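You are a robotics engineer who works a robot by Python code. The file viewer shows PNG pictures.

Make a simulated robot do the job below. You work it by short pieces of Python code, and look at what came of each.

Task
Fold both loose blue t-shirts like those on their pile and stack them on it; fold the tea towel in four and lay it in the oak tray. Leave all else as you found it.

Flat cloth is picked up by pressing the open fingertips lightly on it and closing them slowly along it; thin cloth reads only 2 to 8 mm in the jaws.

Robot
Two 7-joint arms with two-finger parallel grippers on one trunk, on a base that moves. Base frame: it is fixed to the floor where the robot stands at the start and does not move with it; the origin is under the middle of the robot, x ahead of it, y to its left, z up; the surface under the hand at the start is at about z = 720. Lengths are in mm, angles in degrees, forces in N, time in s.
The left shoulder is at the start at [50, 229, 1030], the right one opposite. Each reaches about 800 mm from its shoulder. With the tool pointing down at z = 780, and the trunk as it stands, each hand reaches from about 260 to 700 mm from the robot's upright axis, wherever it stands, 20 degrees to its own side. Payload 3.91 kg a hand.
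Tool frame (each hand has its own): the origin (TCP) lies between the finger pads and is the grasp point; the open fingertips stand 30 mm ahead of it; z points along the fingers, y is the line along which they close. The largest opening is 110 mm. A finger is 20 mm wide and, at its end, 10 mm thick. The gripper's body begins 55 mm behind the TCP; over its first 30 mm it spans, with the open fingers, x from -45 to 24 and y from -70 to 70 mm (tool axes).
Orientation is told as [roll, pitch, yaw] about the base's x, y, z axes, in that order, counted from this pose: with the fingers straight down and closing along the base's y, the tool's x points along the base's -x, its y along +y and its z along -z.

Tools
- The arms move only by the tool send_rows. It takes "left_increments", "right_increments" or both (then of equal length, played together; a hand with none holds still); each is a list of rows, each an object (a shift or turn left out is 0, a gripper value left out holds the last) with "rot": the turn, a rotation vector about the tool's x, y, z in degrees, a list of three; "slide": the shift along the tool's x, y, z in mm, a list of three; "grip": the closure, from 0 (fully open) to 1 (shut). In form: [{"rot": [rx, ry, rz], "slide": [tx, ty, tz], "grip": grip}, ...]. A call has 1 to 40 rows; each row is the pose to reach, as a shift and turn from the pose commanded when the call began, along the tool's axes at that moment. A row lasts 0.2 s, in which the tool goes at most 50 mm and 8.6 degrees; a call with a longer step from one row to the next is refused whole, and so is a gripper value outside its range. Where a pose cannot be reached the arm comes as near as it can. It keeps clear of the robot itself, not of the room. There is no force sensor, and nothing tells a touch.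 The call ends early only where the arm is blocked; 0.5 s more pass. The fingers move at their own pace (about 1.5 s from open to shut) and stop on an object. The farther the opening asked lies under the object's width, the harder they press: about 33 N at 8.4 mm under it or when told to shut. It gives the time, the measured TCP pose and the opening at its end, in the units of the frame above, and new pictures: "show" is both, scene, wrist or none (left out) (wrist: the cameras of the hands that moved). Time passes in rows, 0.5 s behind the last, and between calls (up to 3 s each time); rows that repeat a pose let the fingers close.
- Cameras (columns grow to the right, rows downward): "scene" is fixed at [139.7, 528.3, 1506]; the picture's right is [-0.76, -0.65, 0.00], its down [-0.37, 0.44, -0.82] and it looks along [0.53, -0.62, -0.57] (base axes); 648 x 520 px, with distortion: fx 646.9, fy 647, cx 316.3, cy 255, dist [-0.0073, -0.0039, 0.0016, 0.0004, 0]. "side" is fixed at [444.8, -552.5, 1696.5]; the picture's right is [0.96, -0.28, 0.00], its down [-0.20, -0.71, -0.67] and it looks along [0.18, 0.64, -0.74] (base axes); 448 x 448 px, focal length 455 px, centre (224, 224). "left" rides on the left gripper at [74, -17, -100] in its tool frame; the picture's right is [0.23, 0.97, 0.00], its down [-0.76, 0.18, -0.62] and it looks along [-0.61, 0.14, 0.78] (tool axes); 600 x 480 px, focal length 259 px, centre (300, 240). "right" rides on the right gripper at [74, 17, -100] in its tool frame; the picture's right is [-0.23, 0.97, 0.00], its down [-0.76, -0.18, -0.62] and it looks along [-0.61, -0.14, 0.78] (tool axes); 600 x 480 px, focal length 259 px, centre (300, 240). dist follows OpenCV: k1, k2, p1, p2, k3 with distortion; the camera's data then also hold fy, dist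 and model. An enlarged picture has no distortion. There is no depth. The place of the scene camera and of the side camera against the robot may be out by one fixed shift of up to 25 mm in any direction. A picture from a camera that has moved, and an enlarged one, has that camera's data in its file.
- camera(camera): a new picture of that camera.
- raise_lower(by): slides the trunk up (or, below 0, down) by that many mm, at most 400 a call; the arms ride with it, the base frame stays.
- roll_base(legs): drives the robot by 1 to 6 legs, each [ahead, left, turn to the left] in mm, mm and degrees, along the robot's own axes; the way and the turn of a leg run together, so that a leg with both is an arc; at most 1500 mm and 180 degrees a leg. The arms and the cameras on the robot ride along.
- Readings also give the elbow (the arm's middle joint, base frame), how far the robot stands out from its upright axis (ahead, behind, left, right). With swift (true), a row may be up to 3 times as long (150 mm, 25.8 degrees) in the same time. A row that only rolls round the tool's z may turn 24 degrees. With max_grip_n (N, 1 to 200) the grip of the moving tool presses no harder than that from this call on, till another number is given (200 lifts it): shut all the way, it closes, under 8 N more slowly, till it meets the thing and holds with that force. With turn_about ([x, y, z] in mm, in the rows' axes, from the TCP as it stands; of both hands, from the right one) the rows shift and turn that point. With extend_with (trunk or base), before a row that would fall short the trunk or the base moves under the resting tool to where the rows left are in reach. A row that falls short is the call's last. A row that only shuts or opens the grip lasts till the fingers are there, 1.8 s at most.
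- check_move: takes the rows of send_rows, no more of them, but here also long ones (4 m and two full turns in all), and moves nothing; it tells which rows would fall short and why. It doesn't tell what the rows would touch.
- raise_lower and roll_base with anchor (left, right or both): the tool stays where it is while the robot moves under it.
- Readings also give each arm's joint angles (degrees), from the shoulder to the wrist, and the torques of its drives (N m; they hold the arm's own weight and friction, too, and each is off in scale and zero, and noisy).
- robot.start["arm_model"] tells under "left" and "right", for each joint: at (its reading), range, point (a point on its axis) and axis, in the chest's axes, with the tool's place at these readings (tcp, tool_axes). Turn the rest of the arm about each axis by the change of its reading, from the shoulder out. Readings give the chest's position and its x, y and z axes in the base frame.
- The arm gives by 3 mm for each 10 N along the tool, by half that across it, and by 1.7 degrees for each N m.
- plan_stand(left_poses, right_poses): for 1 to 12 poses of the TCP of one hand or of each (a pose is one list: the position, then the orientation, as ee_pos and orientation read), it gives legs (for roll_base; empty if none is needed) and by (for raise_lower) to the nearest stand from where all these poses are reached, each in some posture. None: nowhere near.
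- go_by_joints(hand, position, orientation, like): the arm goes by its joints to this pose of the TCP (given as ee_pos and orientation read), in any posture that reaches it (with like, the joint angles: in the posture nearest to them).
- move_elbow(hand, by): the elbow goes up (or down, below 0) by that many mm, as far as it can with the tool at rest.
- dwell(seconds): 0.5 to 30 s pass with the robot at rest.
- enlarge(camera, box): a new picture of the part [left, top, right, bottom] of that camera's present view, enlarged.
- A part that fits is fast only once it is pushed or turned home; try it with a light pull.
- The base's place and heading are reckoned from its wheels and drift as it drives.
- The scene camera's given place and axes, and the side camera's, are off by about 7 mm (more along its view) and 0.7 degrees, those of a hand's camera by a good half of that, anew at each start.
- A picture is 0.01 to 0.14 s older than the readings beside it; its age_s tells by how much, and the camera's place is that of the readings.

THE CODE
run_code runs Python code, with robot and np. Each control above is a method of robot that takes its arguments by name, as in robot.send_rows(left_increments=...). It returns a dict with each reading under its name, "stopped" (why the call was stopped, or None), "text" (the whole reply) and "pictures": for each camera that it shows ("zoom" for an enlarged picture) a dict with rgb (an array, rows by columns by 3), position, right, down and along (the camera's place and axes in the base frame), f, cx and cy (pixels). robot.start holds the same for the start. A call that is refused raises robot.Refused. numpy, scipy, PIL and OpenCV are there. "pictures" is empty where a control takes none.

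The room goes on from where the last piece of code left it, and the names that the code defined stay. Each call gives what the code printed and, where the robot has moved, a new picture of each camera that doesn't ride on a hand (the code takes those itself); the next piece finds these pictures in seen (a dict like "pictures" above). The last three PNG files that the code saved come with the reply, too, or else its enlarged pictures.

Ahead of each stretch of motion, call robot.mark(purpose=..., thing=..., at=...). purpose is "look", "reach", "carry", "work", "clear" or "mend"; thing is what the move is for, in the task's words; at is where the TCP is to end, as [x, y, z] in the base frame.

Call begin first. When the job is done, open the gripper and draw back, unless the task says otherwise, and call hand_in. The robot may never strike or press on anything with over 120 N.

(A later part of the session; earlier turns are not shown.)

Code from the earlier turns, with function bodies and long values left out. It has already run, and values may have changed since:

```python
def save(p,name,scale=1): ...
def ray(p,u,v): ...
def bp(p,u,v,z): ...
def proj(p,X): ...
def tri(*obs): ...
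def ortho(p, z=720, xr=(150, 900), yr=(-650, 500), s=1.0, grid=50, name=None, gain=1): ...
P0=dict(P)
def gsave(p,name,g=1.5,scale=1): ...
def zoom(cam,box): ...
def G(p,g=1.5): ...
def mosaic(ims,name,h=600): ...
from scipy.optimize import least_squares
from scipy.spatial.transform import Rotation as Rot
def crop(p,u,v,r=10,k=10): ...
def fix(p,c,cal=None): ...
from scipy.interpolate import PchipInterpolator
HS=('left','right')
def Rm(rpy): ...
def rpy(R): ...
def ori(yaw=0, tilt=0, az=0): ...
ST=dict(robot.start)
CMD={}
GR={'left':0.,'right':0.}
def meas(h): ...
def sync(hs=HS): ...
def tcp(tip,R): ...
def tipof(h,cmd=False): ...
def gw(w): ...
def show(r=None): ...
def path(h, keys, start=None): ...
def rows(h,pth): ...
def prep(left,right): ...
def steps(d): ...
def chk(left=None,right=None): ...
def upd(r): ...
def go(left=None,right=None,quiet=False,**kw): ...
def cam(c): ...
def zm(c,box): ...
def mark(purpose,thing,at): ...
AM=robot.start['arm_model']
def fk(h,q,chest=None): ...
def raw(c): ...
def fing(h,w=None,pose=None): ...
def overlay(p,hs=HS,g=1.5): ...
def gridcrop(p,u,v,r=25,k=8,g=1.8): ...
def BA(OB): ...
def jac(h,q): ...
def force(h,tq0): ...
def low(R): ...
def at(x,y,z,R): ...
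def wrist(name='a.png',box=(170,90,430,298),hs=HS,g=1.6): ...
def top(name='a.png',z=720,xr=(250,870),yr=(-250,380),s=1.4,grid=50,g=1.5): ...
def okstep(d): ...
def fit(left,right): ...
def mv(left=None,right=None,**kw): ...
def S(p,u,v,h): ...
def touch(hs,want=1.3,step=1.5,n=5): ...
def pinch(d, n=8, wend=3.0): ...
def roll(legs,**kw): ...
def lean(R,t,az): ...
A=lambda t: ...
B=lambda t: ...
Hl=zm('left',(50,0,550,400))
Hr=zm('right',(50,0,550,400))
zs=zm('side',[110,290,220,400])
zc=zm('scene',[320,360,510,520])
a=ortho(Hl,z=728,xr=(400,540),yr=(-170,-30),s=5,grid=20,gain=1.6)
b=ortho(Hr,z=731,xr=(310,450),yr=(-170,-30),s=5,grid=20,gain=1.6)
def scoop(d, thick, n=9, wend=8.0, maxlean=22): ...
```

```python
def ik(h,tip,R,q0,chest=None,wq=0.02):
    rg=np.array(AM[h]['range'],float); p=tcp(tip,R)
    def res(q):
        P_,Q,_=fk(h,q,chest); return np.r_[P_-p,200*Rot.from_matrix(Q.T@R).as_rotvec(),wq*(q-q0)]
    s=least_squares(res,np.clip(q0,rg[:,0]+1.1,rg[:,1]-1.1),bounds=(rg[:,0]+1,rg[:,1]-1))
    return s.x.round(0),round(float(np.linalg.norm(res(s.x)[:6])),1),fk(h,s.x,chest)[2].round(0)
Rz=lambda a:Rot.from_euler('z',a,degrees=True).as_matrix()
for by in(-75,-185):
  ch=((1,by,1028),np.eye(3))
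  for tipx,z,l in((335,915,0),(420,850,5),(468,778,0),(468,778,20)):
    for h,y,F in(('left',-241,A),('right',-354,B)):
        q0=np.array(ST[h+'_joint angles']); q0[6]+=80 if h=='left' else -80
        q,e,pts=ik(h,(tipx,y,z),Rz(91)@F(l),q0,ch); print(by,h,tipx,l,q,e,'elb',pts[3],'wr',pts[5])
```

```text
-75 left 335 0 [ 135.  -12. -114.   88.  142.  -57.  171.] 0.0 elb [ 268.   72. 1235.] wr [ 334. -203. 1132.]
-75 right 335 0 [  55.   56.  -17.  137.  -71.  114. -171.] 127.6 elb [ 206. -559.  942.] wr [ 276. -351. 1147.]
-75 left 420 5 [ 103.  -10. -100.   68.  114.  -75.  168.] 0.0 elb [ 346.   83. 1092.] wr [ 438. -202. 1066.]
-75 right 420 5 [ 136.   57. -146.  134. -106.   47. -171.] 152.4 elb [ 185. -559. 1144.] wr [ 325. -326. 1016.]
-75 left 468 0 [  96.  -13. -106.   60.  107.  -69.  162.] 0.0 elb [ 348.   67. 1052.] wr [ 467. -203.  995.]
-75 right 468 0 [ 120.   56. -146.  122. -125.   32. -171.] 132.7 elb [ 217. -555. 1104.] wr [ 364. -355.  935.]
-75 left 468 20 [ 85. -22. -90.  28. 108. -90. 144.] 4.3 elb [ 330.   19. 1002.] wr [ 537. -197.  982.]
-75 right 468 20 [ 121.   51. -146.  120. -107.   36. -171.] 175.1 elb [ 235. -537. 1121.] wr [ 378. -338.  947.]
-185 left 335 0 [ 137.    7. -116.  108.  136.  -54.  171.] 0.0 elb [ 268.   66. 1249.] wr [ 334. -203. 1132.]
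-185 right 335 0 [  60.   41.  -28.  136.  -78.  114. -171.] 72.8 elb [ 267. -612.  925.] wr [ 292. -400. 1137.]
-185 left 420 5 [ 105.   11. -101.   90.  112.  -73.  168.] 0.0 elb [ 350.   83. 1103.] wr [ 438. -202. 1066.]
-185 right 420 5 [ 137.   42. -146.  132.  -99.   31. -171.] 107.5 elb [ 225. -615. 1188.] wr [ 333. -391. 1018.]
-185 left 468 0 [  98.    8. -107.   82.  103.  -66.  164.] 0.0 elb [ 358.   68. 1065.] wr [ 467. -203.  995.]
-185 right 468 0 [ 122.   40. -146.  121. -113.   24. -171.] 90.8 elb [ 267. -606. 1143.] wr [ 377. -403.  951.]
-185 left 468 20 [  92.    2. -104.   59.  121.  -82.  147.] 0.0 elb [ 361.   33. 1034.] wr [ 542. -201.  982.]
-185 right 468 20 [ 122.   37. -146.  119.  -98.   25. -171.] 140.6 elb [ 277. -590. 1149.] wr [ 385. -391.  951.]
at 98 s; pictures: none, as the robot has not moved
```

```python
for by in(-185,-260):
  ch=((1,by,1028),np.eye(3))
  for tipx,z in((335,915),(468,778)):
    for tl,l in((25,10),(25,0),(25,-20),(15,-25),(35,-20),(25,-35)):
        best=None;q0=np.array(ST['right_joint angles'])
        for yw in range(20,95,5):
            R=lean(lean(ori(yw,0),tl,91),l,181)
            q,e,pts=ik('right',(tipx,-354,z),R,q0,ch,wq=0.05)
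            if e<2: best=(yw,q,pts[3]);q0=q
            else: break
        print(by,tipx,tl,l,best)
```

```text
-185 335 25 10 (65, array([  55.,   47.,  -28.,  122.,  -72.,  111., -171.]), array([ 239., -635.,  918.]))
-185 335 25 0 (60, array([  61.,   58.,  -37.,  129.,  -74.,   98., -171.]), array([ 211., -670.,  958.]))
-185 335 25 -20 (55, array([  94.,   77.,  -74.,  143.,  -81.,   70., -171.]), array([ 139., -712., 1040.]))
-185 335 15 -25 None
-185 335 35 -20 (45, array([  43.,   77.,  -25.,  141.,  -78.,   70., -171.]), array([ 117., -714.,  984.]))
-185 335 25 -35 None
-185 468 25 10 (35, array([  63.,   45.,  -61.,   91.,  -83.,   90., -171.]), array([ 263., -620.,  933.]))
-185 468 25 0 (35, array([  70.,   52.,  -73.,  100.,  -84.,   76., -171.]), array([ 246., -647.,  964.]))
-185 468 25 -20 (40, array([  89.,   62., -101.,  116.,  -96.,   48., -170.]), array([ 215., -677., 1022.]))
-185 468 15 -25 (70, array([ 122.,   46., -141.,  121., -109.,   34., -171.]), array([ 249., -628., 1134.]))
-185 468 35 -20 (25, array([  75.,   65.,  -88.,  112.,  -84.,   45., -171.]), array([ 194., -687.,  991.]))
-185 468 25 -35 (80, array([ 121.,   54., -146.,  125., -136.,   21., -169.]), array([ 223., -659., 1111.]))
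-260 335 25 10 (75, array([  62.,   36.,  -38.,  121.,  -77.,  108., -171.]), array([ 286., -660.,  919.]))
-260 335 25 0 (75, array([  57.,   32.,  -31.,  129.,  -86.,  113., -171.]), array([ 285., -645.,  895.]))
-260 335 25 -20 (75, array([ 102.,   58.,  -82.,  143.,  -89.,   69., -171.]), array([ 226., -743., 1067.]))
-260 335 15 -25 None
-260 335 35 -20 (60, array([ 100.,   67.,  -86.,  143.,  -86.,   56., -167.]), array([ 187., -767., 1054.]))
-260 335 25 -35 None
-260 468 25 10 (40, array([  75.,   38.,  -78.,   90.,  -78.,   80., -169.]), array([ 299., -665.,  965.]))
-260 468 25 0 (45, array([  75.,   43.,  -79.,  100.,  -86.,   72., -171.]), array([ 285., -684.,  969.]))
-260 468 25 -20 (65, array([ 118.,   37., -138.,  116.,  -95.,   24., -171.]), array([ 283., -665., 1136.]))
-260 468 15 -25 (90, array([ 123.,   28., -141.,  120., -114.,   31., -171.]), array([ 294., -624., 1166.]))
-260 468 35 -20 (45, array([  94.,   53., -110.,  114.,  -92.,   34., -171.]), array([ 254., -724., 1034.]))
-260 468 25 -35 (90, array([ 121.,   34., -146.,  125., -155.,   25., -144.]), array([ 284., -655., 1148.]))
at 98 s; pictures: none, as the robot has not moved
```

```python
mark('mend','folded blue t-shirt, regrip with the wrist turned',(355,-114,752))
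B2=lambda t,tl=35:lean(ori(-178,tl),t,90)
up=(362,-122,778)
pth=path('right',[(3,(369.5,-108,728),B(20),30),(7,up,lean(ori(2,35),7,90),46)])
Q=pth[-1][1]
for i in range(1,9):
    Qi=Q@Rot.from_euler('z',22.5*i,degrees=True).as_matrix(); pth.append((pth[6][0],Qi,gw(46)))
print(rpy(pth[-1][1]),rpy(B2(7)))
r=chk(None,pth)
if 'every row' in r['text']:
    go(None,pth[:7],quiet=True); go(None,pth[7:])
    Hl=zm('left',(50,0,550,400));Hr=zm('right',(50,0,550,400))
    mosaic([G(Hl,1.7),G(Hr,1.7)],'a.png',720)
    ortho(Hr,z=728,xr=(310,450),yr=(-170,-30),s=5,grid=20,gain=1.6,name='b.png')
```

```text
[ -7.14555423  34.97419597 177.53658554] [ -7.14555423  34.97419597 177.53658554]
right rows 15 max step 17.5 max turn 22.5
every row is in reach
t 102.8 stopped None base [3.0, -75.1, -0.1] chest [0.7, -75.3, 1028.1]
  left tip [482.9 -93.8 724.4] rpy [22.1, 8.5, 5.4] w 7.3 err [-0.5 -1.8  2.7] elb [344.1, 51.0, 1019.1]
     q [90.0, -16.0, -119.0, 43.4, 108.4, -93.9, 59.8] tq [14.32, 0.89, 3.35, -2.18, -0.34, 0.06, -0.13]
  right tip [ 362.1 -121.3  777.8] rpy [-7.4, 35.1, 177.4] w 46.0 err [ 0.   0.6 -0.3] elb [317.2, -433.0, 932.8]
     q [70.5, 28.1, -91.6, 138.2, -145.4, 99.9, 104.6] tq [9.75, -0.15, 4.62, 1.13, -0.64, 0.14, 0.09]
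at 103 s; pictures: scene, side, a.png, b.png
```

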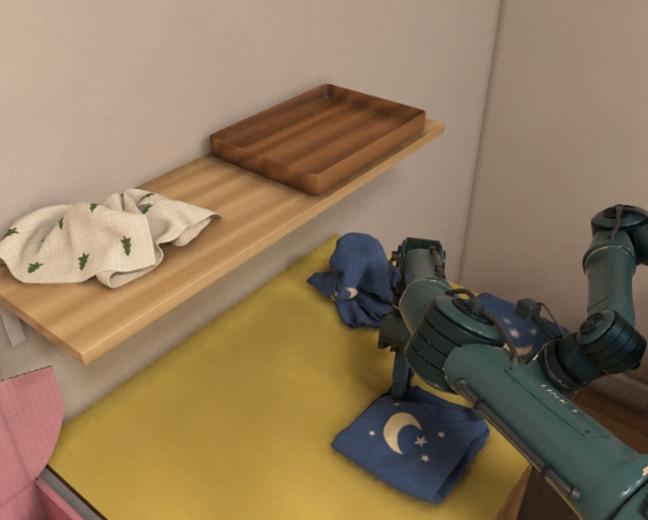

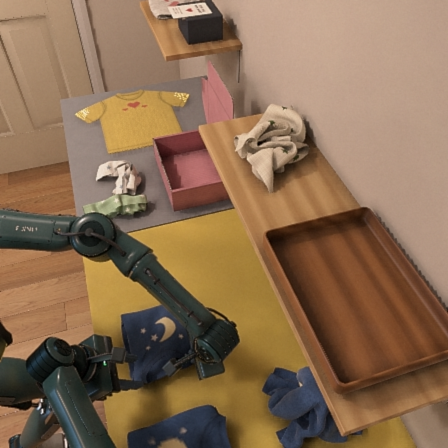

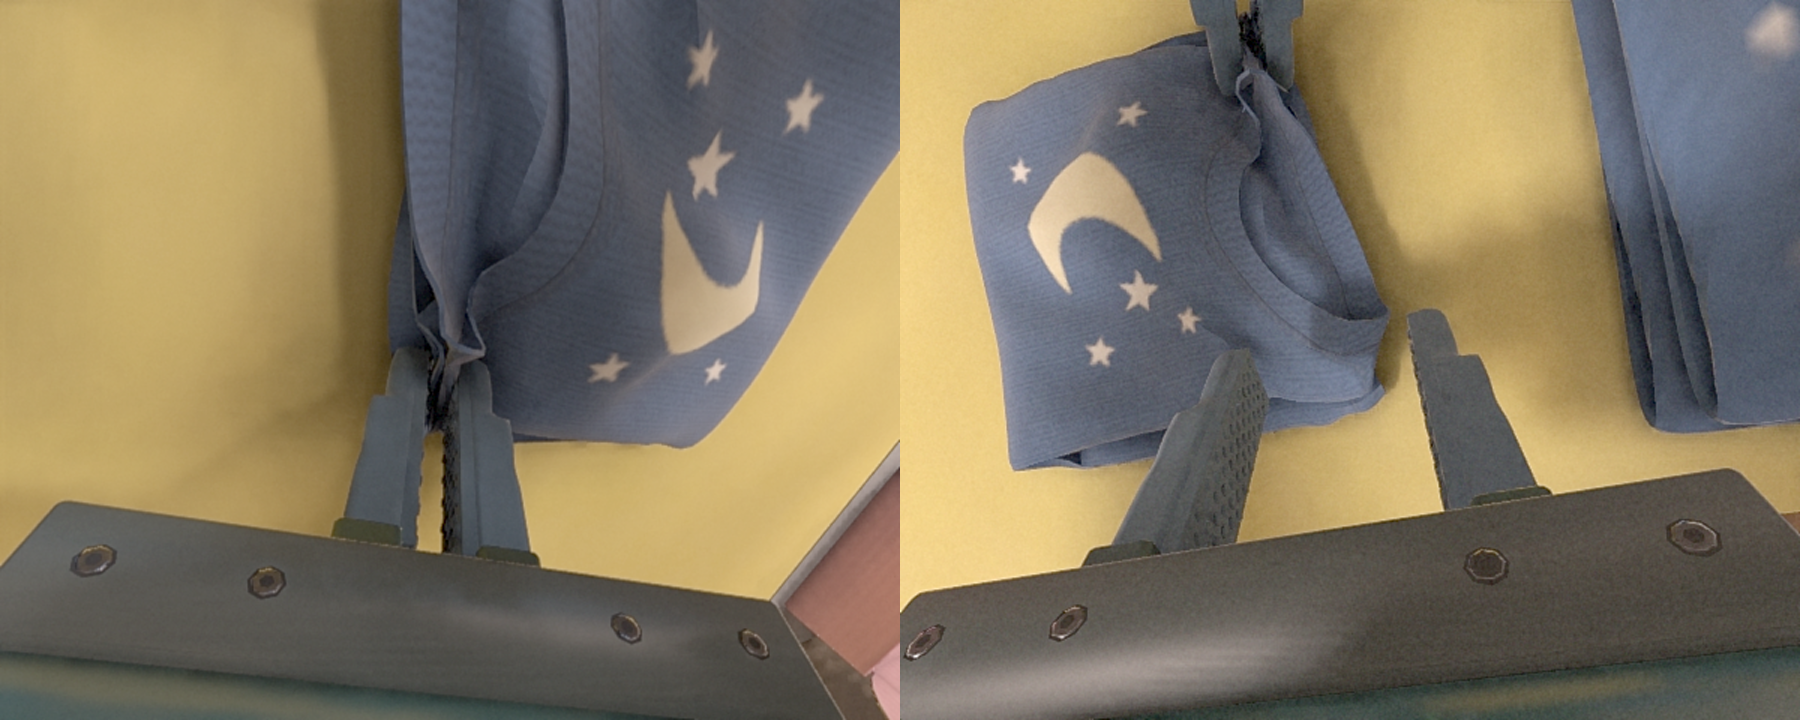

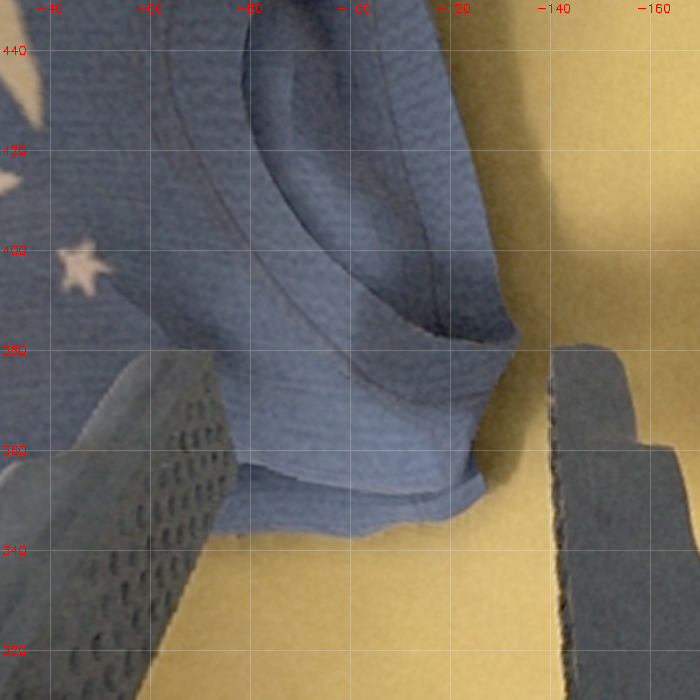

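```python
mark('reach','folded blue t-shirt, near corner of the collar end',(355,-113,752))
mv(None,[(6,at(372,-113,725,B2(7)),B2(7),46)],quiet=True)
touch(['right'],want=1.6)
scoop({'right':90},6.5)
wrist('a.png',box=(130,50,470,322))
for by in(-185,):
  ch=((1,by,1028),np.eye(3))
  for tipx,z,l in((335,915,0),(420,850,10),(468,778,20)):
    for h,y,F in(('left',-241,A),('right',-354,B2)):
        q0=np.array(ST[h+'_joint angles']); q0[6]+=80 if h=='left' else -110
        q,e,pts=ik(h,(tipx,y,z),Rz(91)@F(l),q0,ch); print(by,h,tipx,l,q,e,'elb',pts[3],'wr',pts[5])
```

```text
right rows 6 max step 11.9 max turn 0.0
every row is in reach
touch right [ 372.  -112.9  729. ] defl [-0.   0.1  2.4]
right rows 12 max step 2.2 max turn 5.0
every row is in reach
t 112.6 stopped None base [3.0, -75.1, -0.1] chest [0.1, -75.2, 1028.8]
  left tip [482.7 -93.6 724.5] rpy [22.2, 8.5, 5.4] w 7.3 err [-0.7 -1.7  2.8] elb [344.0, 51.2, 1019.0]
     q [89.9, -16.0, -119.1, 43.3, 108.3, -93.8, 59.8] tq [14.25, 0.67, 3.47, -2.26, -0.32, 0.02, -0.13]
  right tip [371.3 -94.3 729.5] rpy [-26.4, 33.1, 166.7] w 8.3 err [-0.2 -0.4  2. ] elb [284.1, -463.1, 898.0]
     q [61.1, 34.4, -95.5, 134.3, -162.0, 79.0, 109.5] tq [7.29, -0.31, 2.8, 1.45, -0.05, -0.26, 0.12]
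-185 left 335 0 [ 137.    7. -116.  108.  136.  -54.  171.] 0.0 elb [ 268.   66. 1249.] wr [ 334. -203. 1132.]
-185 right 335 0 [ 72.  72. -56. 128. -63.  78. -37.] 0.0 elb [ 158. -705. 1005.] wr [ 337. -480. 1095.]
-185 left 420 10 [ 104.   10. -101.   85.  117.  -76.  165.] 0.0 elb [ 352.   78. 1096.] wr [ 457. -202. 1063.]
-185 right 420 10 [ 60.  54. -51. 104. -72.  89. -43.] 0.0 elb [ 225. -656.  942.] wr [ 453. -480. 1027.]
-185 left 468 20 [  92.    2. -104.   59.  121.  -82.  147.] 0.0 elb [ 361.   34. 1034.] wr [ 542. -201.  982.]
-185 right 468 20 [ 55.  40. -49.  80. -79.  98. -52.] 0.0 elb [ 262. -602.  899.] wr [ 532. -479.  947.]
at 113 s; pictures: scene, side, a.png
```

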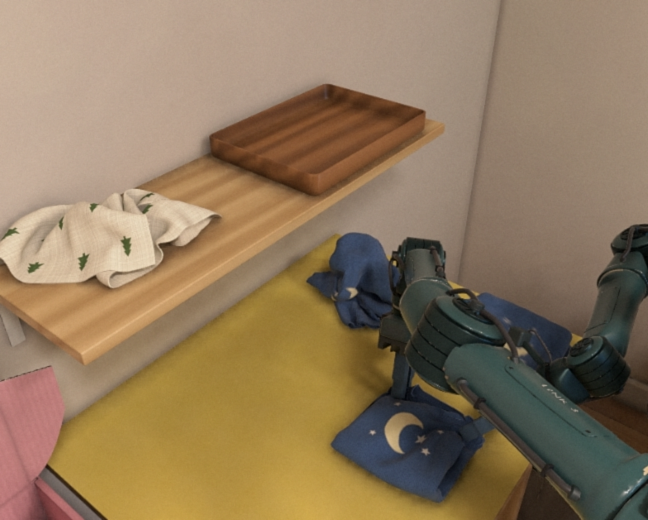

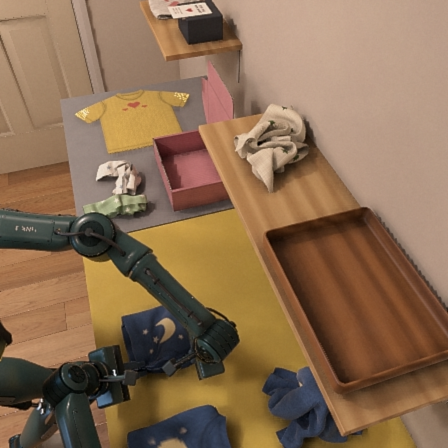

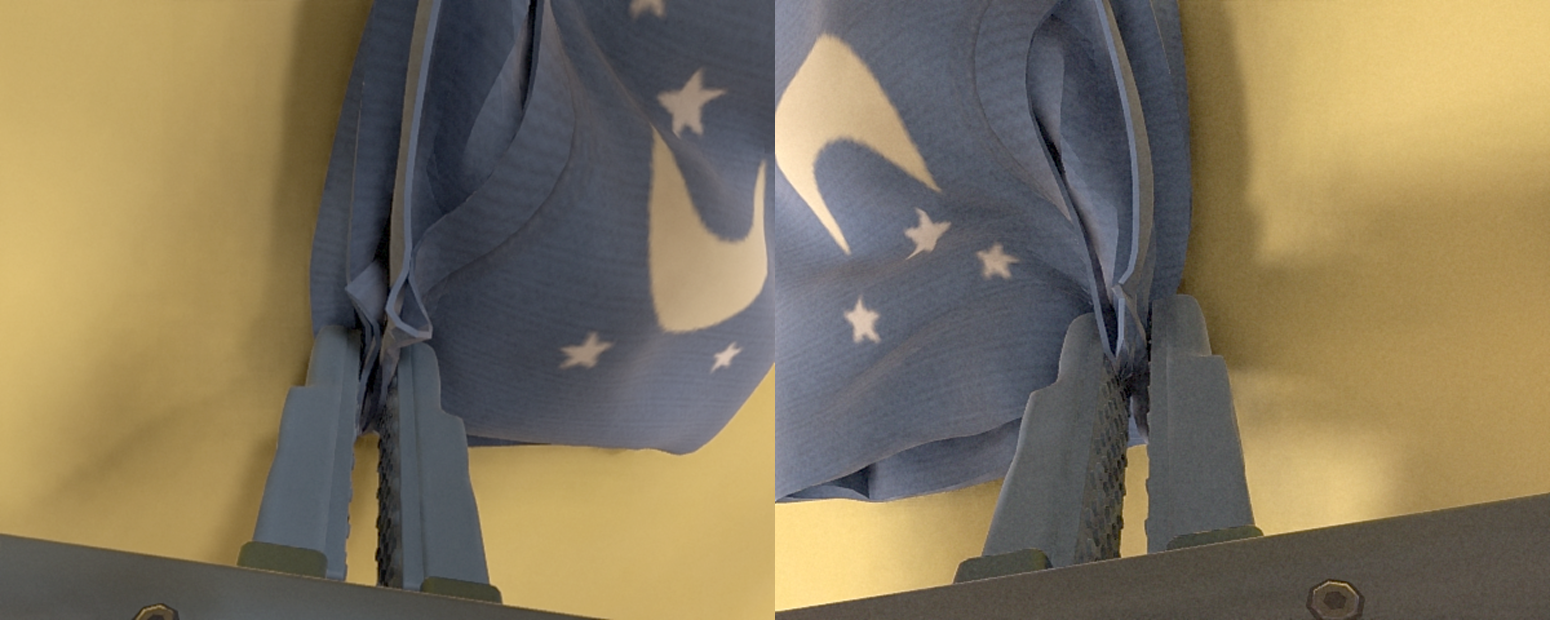

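```python
def pair(keys,half,FL,FR,dz=2.5,sub=1):
    # keys: (row, centre, heading, lean[, width]) -> dense rows for both hands
    T=np.array([k[0] for k in keys],float); Y=np.array([list(k[1])+[k[2],k[3]] for k in keys],float)
    Te=np.r_[T[0]-1,T,T[-1]+1]; Ye=np.vstack([Y[0],Y,Y[-1]]); f=PchipInterpolator(Te,Ye)
    Lp,Rp=[],[]
    for t in range(1,int(T[-1])+1):
        x,y,z,ps,l=f(t); c=np.array([x,y,z]); d=Rz(ps)@np.array([half,0,-dz])
        for out,sg,F,h in((Lp,1,FL,'left'),(Rp,-1,FR,'right')):
            R=F(ps,l); out.append((tcp(c+sg*d,R),R,GR[h]))
    return Lp,Rp
def run(Lp,Rp,**kw):
    d,n=prep(Lp,Rp); r=chk(Lp,Rp)
    if 'every row' not in r['text'] or not okstep(d): raise RuntimeError('not sendable')
    return go(Lp,Rp,**kw)
FL=lambda ps,l:Rz(ps*0.93)@A(l); FR=lambda ps,l:Rz(ps)@B2(l)
c0=(tipof('left',True)+tipof('right',True))/2; print(c0)
mark('carry','folded blue t-shirt to the pile',(475,-245,805))
Lp,Rp=pair([(0,c0,0,22),(4,(427,-78,772),0,20),(8,(427,-25,850),0,15),(12,(425,5,900),4,12)],55.8,FL,FR)
run(Lp,Rp)
mosaic([G(zoom('side',[80,220,260,400]),1.7),G(zoom('scene',[270,300,560,520]),1.7)],'a.png',700); wrist('b.png',box=(50,0,550,400))
```

```text
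[427.40190575 -92.87257746 724.56583968]
left rows 12 max step 27.1 max turn 1.6
right rows 12 max step 27.0 max turn 1.7
every row is in reach
t 115.6 stopped None base [3.0, -75.1, -0.1] chest [0.9, -75.4, 1026.5]
  left tip [480.1   8.  898. ] rpy [12.7, 9.7, 7.6] w 7.0 err [-0.4 -1.   0.4] elb [338.1, 201.0, 1136.9]
     q [112.4, 12.2, -109.9, 72.9, 118.1, -98.8, 61.9] tq [16.32, 0.5, 6.58, -3.11, -0.07, -0.23, -0.11]
  right tip [369.4   1.  902.2] rpy [-13.2, 34.5, 177.9] w 7.5 err [ 0.1 -0.  -0.2] elb [360.0, -321.1, 1047.1]
     q [93.2, 6.7, -81.7, 122.4, -119.5, 97.9, 109.7] tq [10.44, 0.32, 5.6, -0.83, -0.74, 0.04, 0.13]
at 117 s; pictures: scene, side, a.png, b.png
```

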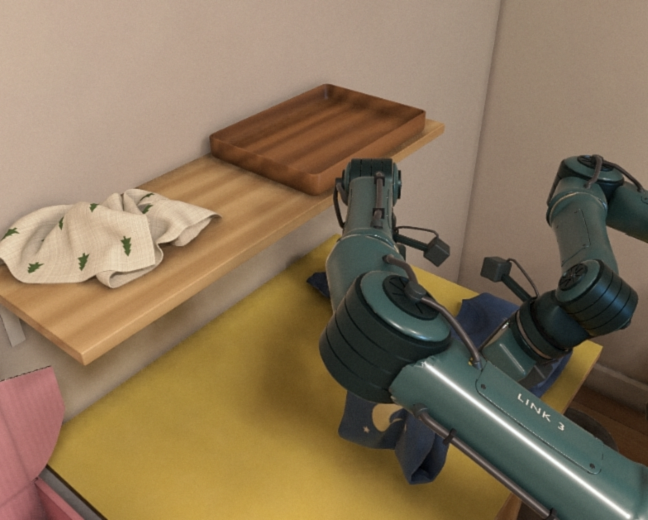

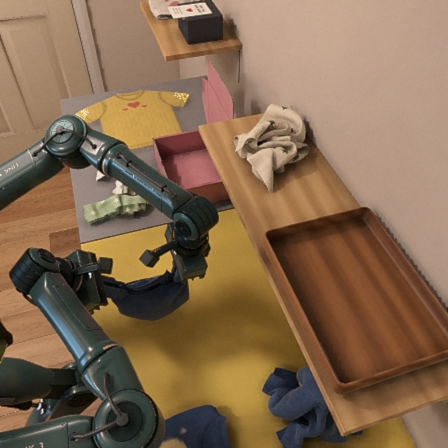

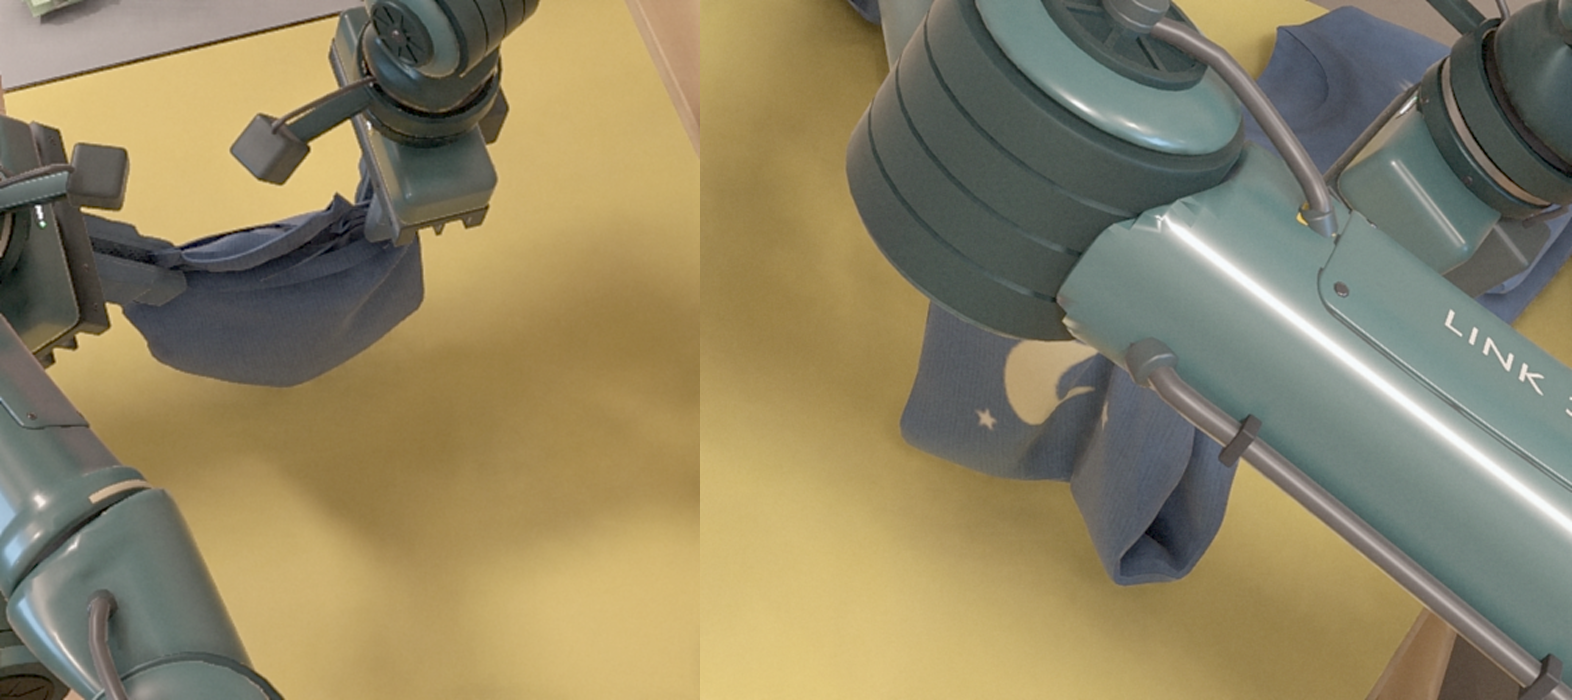

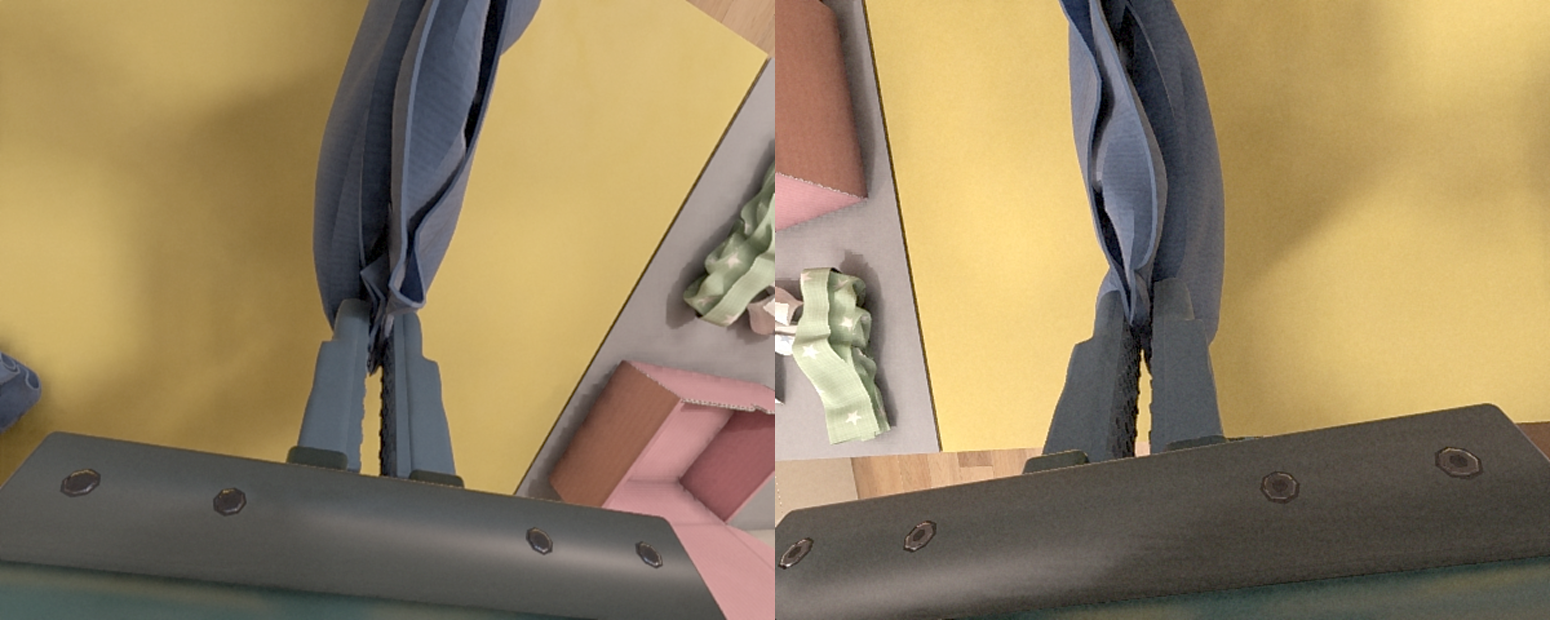

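```python
Lp,Rp=pair([(0,(425,5,900),4,12),(7,(405,-85,925),45,12),(15,(342,-189,928),91,14)],58.5,FL,FR)
run(Lp,Rp)
roll([[0,-110,0]])
Hl=cam('left');Hr=cam('right')
mosaic([G(Hl,1.5),G(Hr,1.5)],'a.png',720)
zs=zm('side',[90,330,260,448]); zc=zm('scene',[400,230,640,450])
mosaic([G(zs,1.7),G(zc,1.7)],'b.png',650)
```

```text
left rows 15 max step 22.5 max turn 7.2
right rows 15 max step 26.4 max turn 7.8
every row is in reach
t 121.5 stopped None base [3.0, -75.1, -0.1] chest [1.0, -75.2, 1032.9]
  left tip [ 340.8 -131.   925.6] rpy [14.6, 9.5, 88.7] w 6.8 err [-0.1 -0.4  0. ] elb [308.9, 182.1, 1203.1]
     q [124.6, 8.8, -110.5, 95.6, 141.5, -70.6, 158.1] tq [12.69, 2.65, 6.79, -3.94, 0.3, 0.06, -0.14]
  right tip [ 343.6 -248.   930. ] rpy [-15.4, 34.4, -96.1] w 7.0 err [ 0.5 -0.5 -0.4] elb [193.1, -579.2, 1005.0]
     q [74.8, 65.3, -57.8, 117.1, -55.8, 88.3, -33.2] tq [9.73, 1.03, 5.47, -1.06, 0.47, -0.29, 0.13]
t 124.1 stopped stopped in leg 1: the robot was blocked (the scanner: something stands in the base's way); the commanded pose is now the measured one base [-1.1, -94.9, -0.3] chest [1.1, -94.7, 1033.0]
  left tip [ 341.1 -150.1  925.5] rpy [14.6, 9.5, 88.7] w 6.8 err [0. 0. 0.] elb [310.0, 162.8, 1203.0]
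     q [124.6, 8.8, -110.5, 95.6, 141.5, -70.6, 158.1] tq [13.1, 2.34, 6.74, -3.81, 0.29, 0.1, -0.09]
  right tip [ 342.8 -267.2  930. ] rpy [-15.4, 34.4, -96.1] w 7.0 err [0. 0. 0.] elb [193.0, -598.1, 1005.0]
     q [74.8, 65.4, -57.7, 117.3, -55.7, 88.2, -33.2] tq [9.32, 1.32, 5.4, -1.08, 0.51, -0.28, 0.11]
stands out [450.0, 300.0, 320.0, 570.0]
at 125 s; pictures: scene, side, a.png, b.png
```

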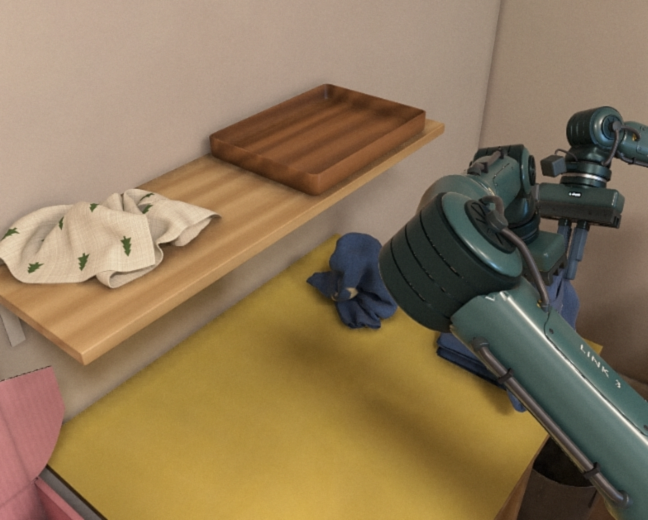

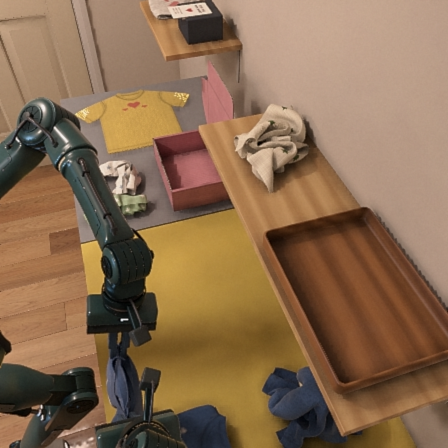

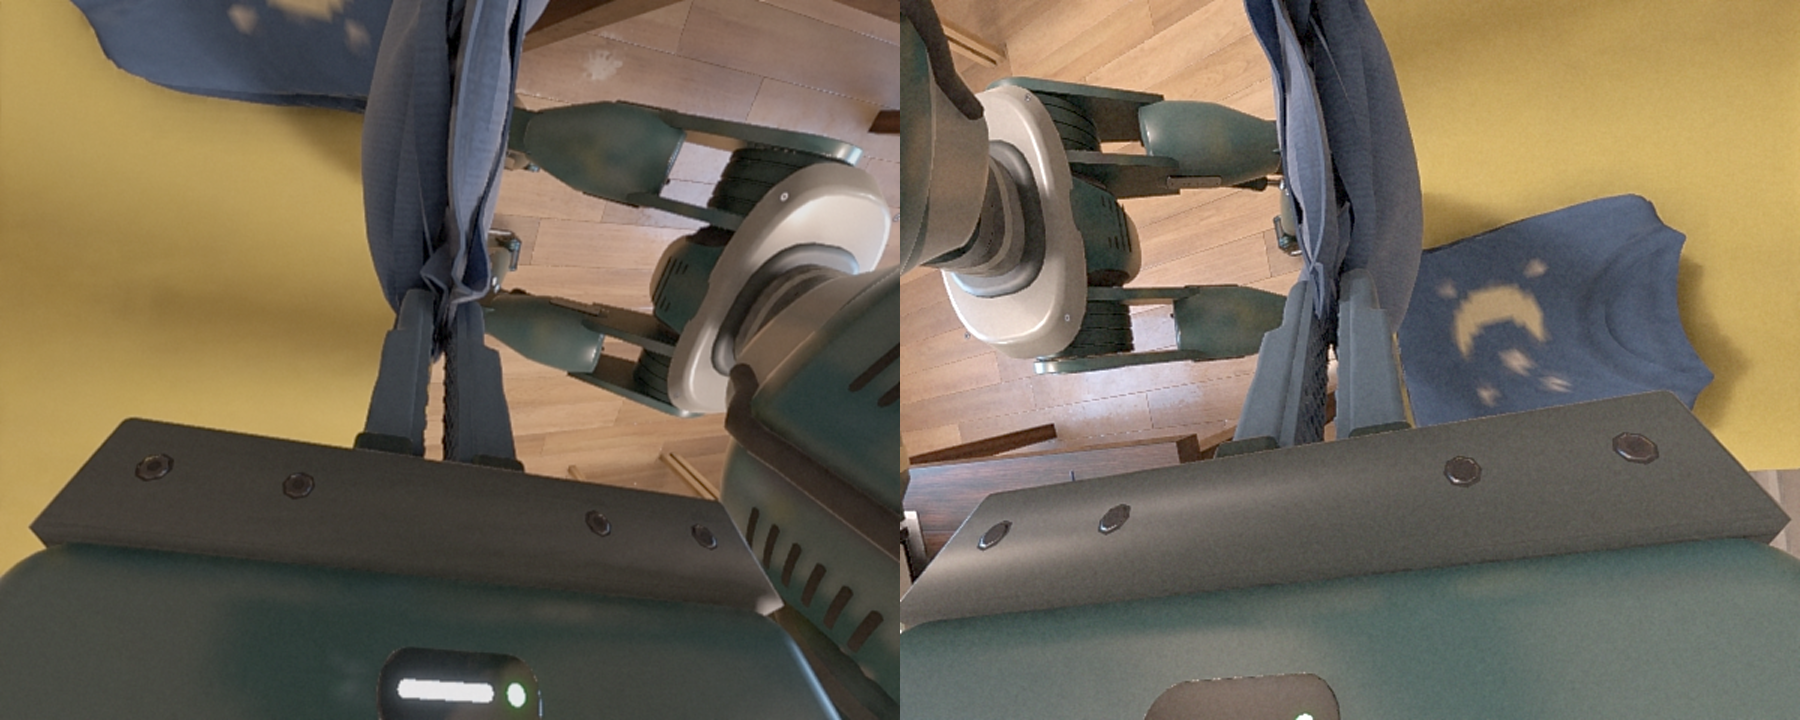

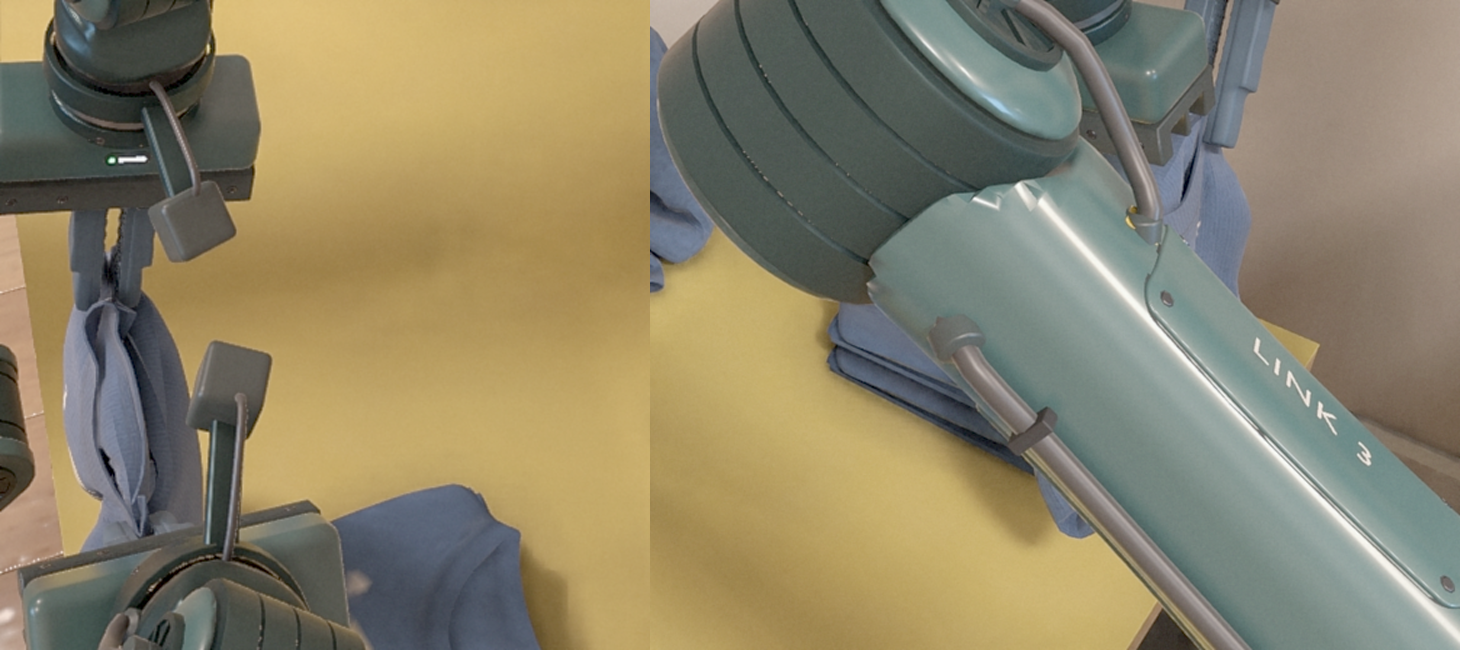

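```python
z1=zm('right',(0,230,260,440)); z2=zm('left',(330,0,600,200))
mosaic([G(z1,1.5),G(z2,1.6)],'a.png',700)
for z in (0,450,750):
    print(z,[bp(Hr,u,v,z).round(0) for u,v in ((7,312),(185,291),(198,290),(104,285),(15,345))])
p=fix(P0['right'],'right'); mosaic([G(dict(rgb=p['rgb'][:130,:260]),1.8)],'b.png',600)
for z in (0,450,750): print(z,[bp(p,u,v,z).round(0) for u,v in ((0,19),(70,17),(64,0))])
print(z1['position'],z2['position'])
```

```text
0 [array([-2515.,  -640.,     0.]), array([-695., -545.,    0.]), array([-606., -544.,    0.]), array([-1330.,  -482.,     0.]), array([-2498.,  -908.,     0.])]
450 [array([-1281.,  -488.,   450.]), array([-233., -433.,  450.]), array([-182., -432.,  450.]), array([-598., -397.,  450.]), array([-1271.,  -642.,   450.])]
750 [array([-458., -386.,  750.]), array([  75., -358.,  750.]), array([ 101., -358.,  750.]), array([-111., -340.,  750.]), array([-453., -464.,  750.])]
0 [array([-1.000e+00, -1.294e+03,  0.000e+00]), array([   56., -1020.,     0.]), array([    9., -1005.,     0.])]
450 [array([ 103., -913.,  450.]), array([ 141., -730.,  450.]), array([ 110., -720.,  450.])]
750 [array([ 173., -658.,  750.]), array([ 199., -537.,  750.]), array([ 178., -530.,  750.])]
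[ 394.52670611 -280.77538399 1060.77711809] [ 383.6633354  -209.40836023 1056.45639885]
at 127 s; pictures: a.png, b.png
```

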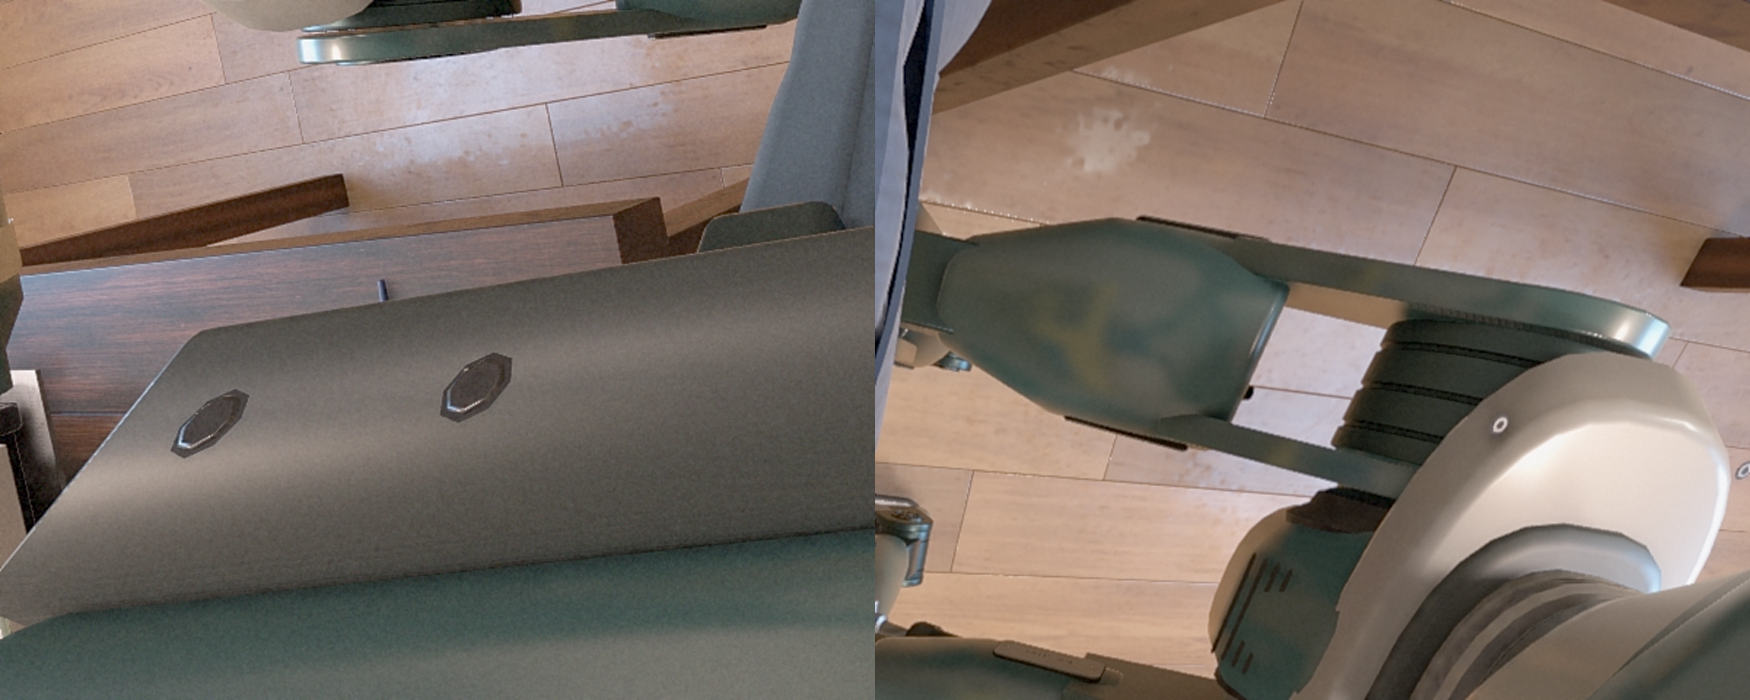

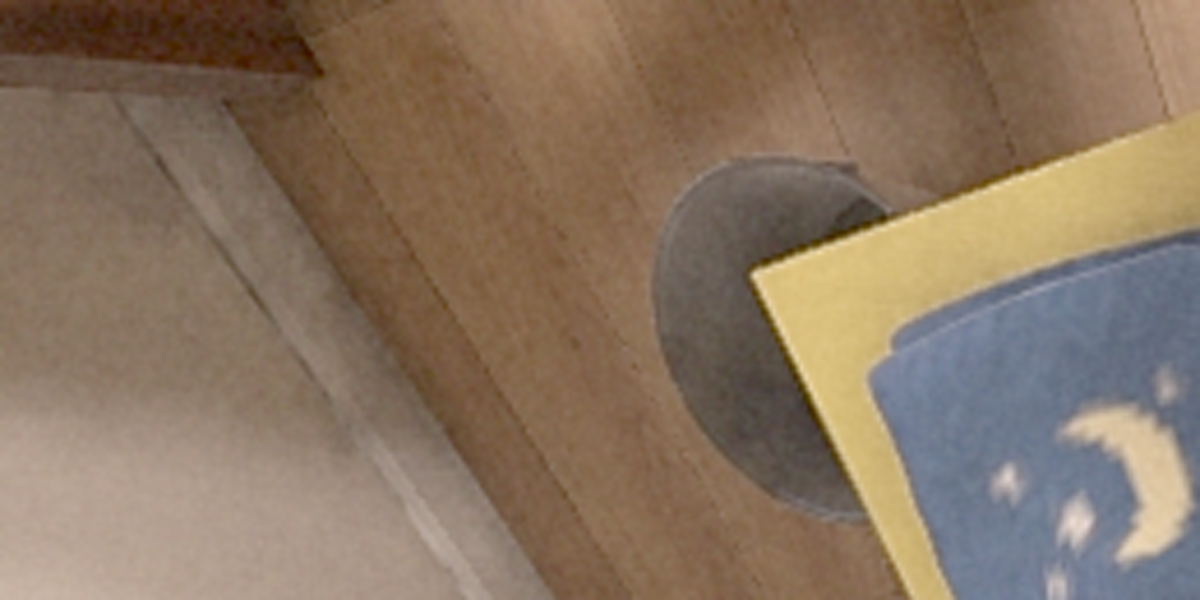

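```python
ortho(Hr,z=753,xr=(290,560),yr=(-430,-160),s=3,grid=20,gain=1.4,name='a.png')
FL=lambda ps,l:Rz(ps*0.93)@lean(ori(2,-10-8*min(1,max(0,(c_y0-cy_now)/60))),l,90)
def lay(keys,half,tl0=-10,tl1=-18):
    Lp,Rp=pair(keys,half,lambda ps,l:Rz(ps*0.93)@A(l),FR)
    out=[]
    for i,(p,R,g) in enumerate(Lp):
        tip=p+30*R[:,2]; a=(tl1-tl0)*min(1,(i+1)/6)
        Q=Rot.from_rotvec(-R[:,1]*np.radians(a)).as_matrix()@R; out.append((tcp(tip,Q),Q,g))
    return out,Rp
c0=(tipof('left',True)+tipof('right',True))/2; print(c0)
Lp,Rp=lay([(0,c0,91,14),(6,(338,-300,922),91,12),(9,(345,-300,897),91,12),(13,(400,-299,858),91,15),(17,(448,-298,810),91,18),(20,(466,-297,783),91,20)],58.5)
print(rpy(Lp[-1][1]),Lp[-1][1][:,2]); chk(Lp,Rp)
```

```text
[ 341.97299336 -208.66211567  927.75111371]
[21.21185502 16.16845658 92.89885422] [-0.34822592 -0.27756227 -0.89537584]
left rows 20 max step 21.4 max turn 1.4
right rows 20 max step 22.0 max turn 1.0
every row is in reach
at 127 s; pictures: scene, side, a.png
```

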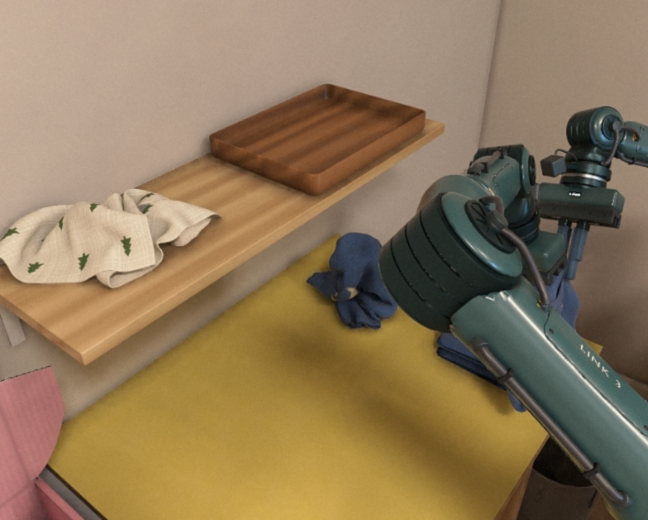

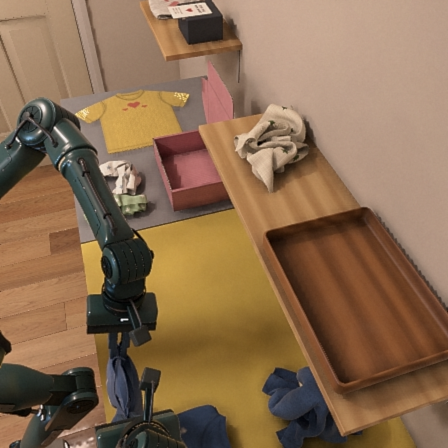

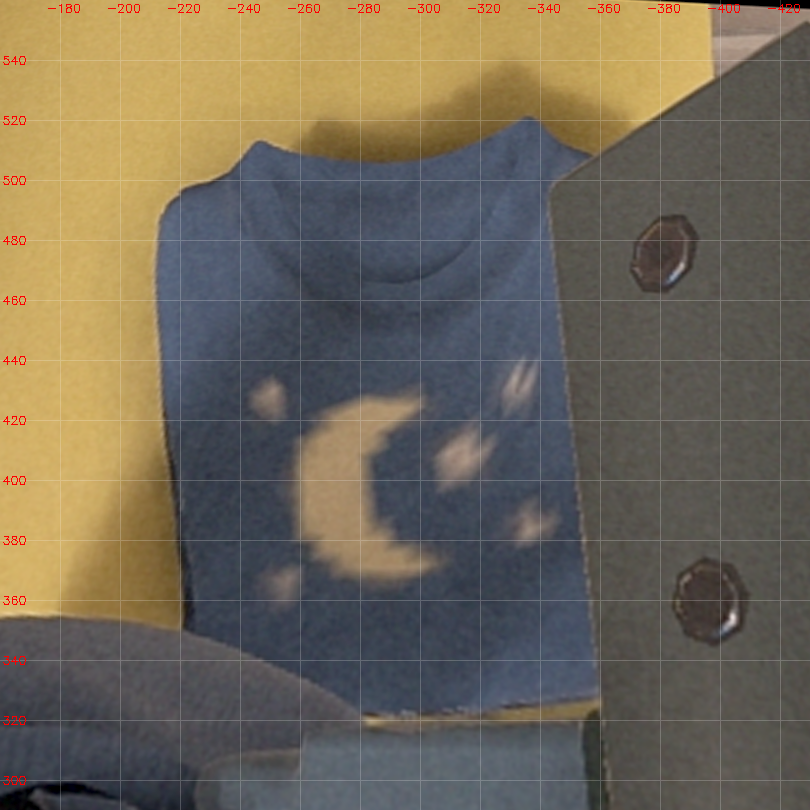

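```python
mark('carry','folded blue t-shirt on to the pile',(475,-235,808))
Lp,Rp=lay([(0,c0,91,14),(6,(336,-296,922),91,12),(9,(343,-296,897),91,12),(13,(398,-294,860),91.5,15),(17,(444,-292,812),92,18),(20,(462,-291,783),92,20)],58.5)
run(Lp,Rp)
Hl=cam('left');Hr=cam('right')
mosaic([G(Hl,1.5),G(Hr,1.5)],'a.png',720)
zs=zm('side',[90,330,260,448]); zc=zm('scene',[420,270,620,430])
mosaic([G(zs,1.7),G(zc,1.7)],'b.png',650)
```

```text
left rows 20 max step 20.4 max turn 1.4
right rows 20 max step 21.1 max turn 1.0
every row is in reach
t 131.6 stopped None base [-1.1, -94.9, -0.3] chest [1.0, -94.7, 1032.7]
  left tip [ 459.8 -232.3  780.4] rpy [21.1, 16.2, 93.6] w 6.8 err [-0.2  0.2 -0.1] elb [352.1, 58.2, 1045.1]
     q [93.8, -10.7, -112.5, 47.3, 136.2, -75.4, 138.6] tq [17.55, 1.17, 5.83, -2.03, 0.37, 0.09, -0.05]
  right tip [ 464.1 -349.1  785.7] rpy [-22.6, 33.3, -99.1] w 7.0 err [0.1 0.5 0.2] elb [241.1, -557.1, 957.1]
     q [66.0, 52.1, -66.0, 75.3, -65.9, 95.7, -65.4] tq [12.67, 3.05, 5.65, 0.99, 0.49, 0.05, 0.12]
at 132 s; pictures: scene, side, a.png, b.png
```

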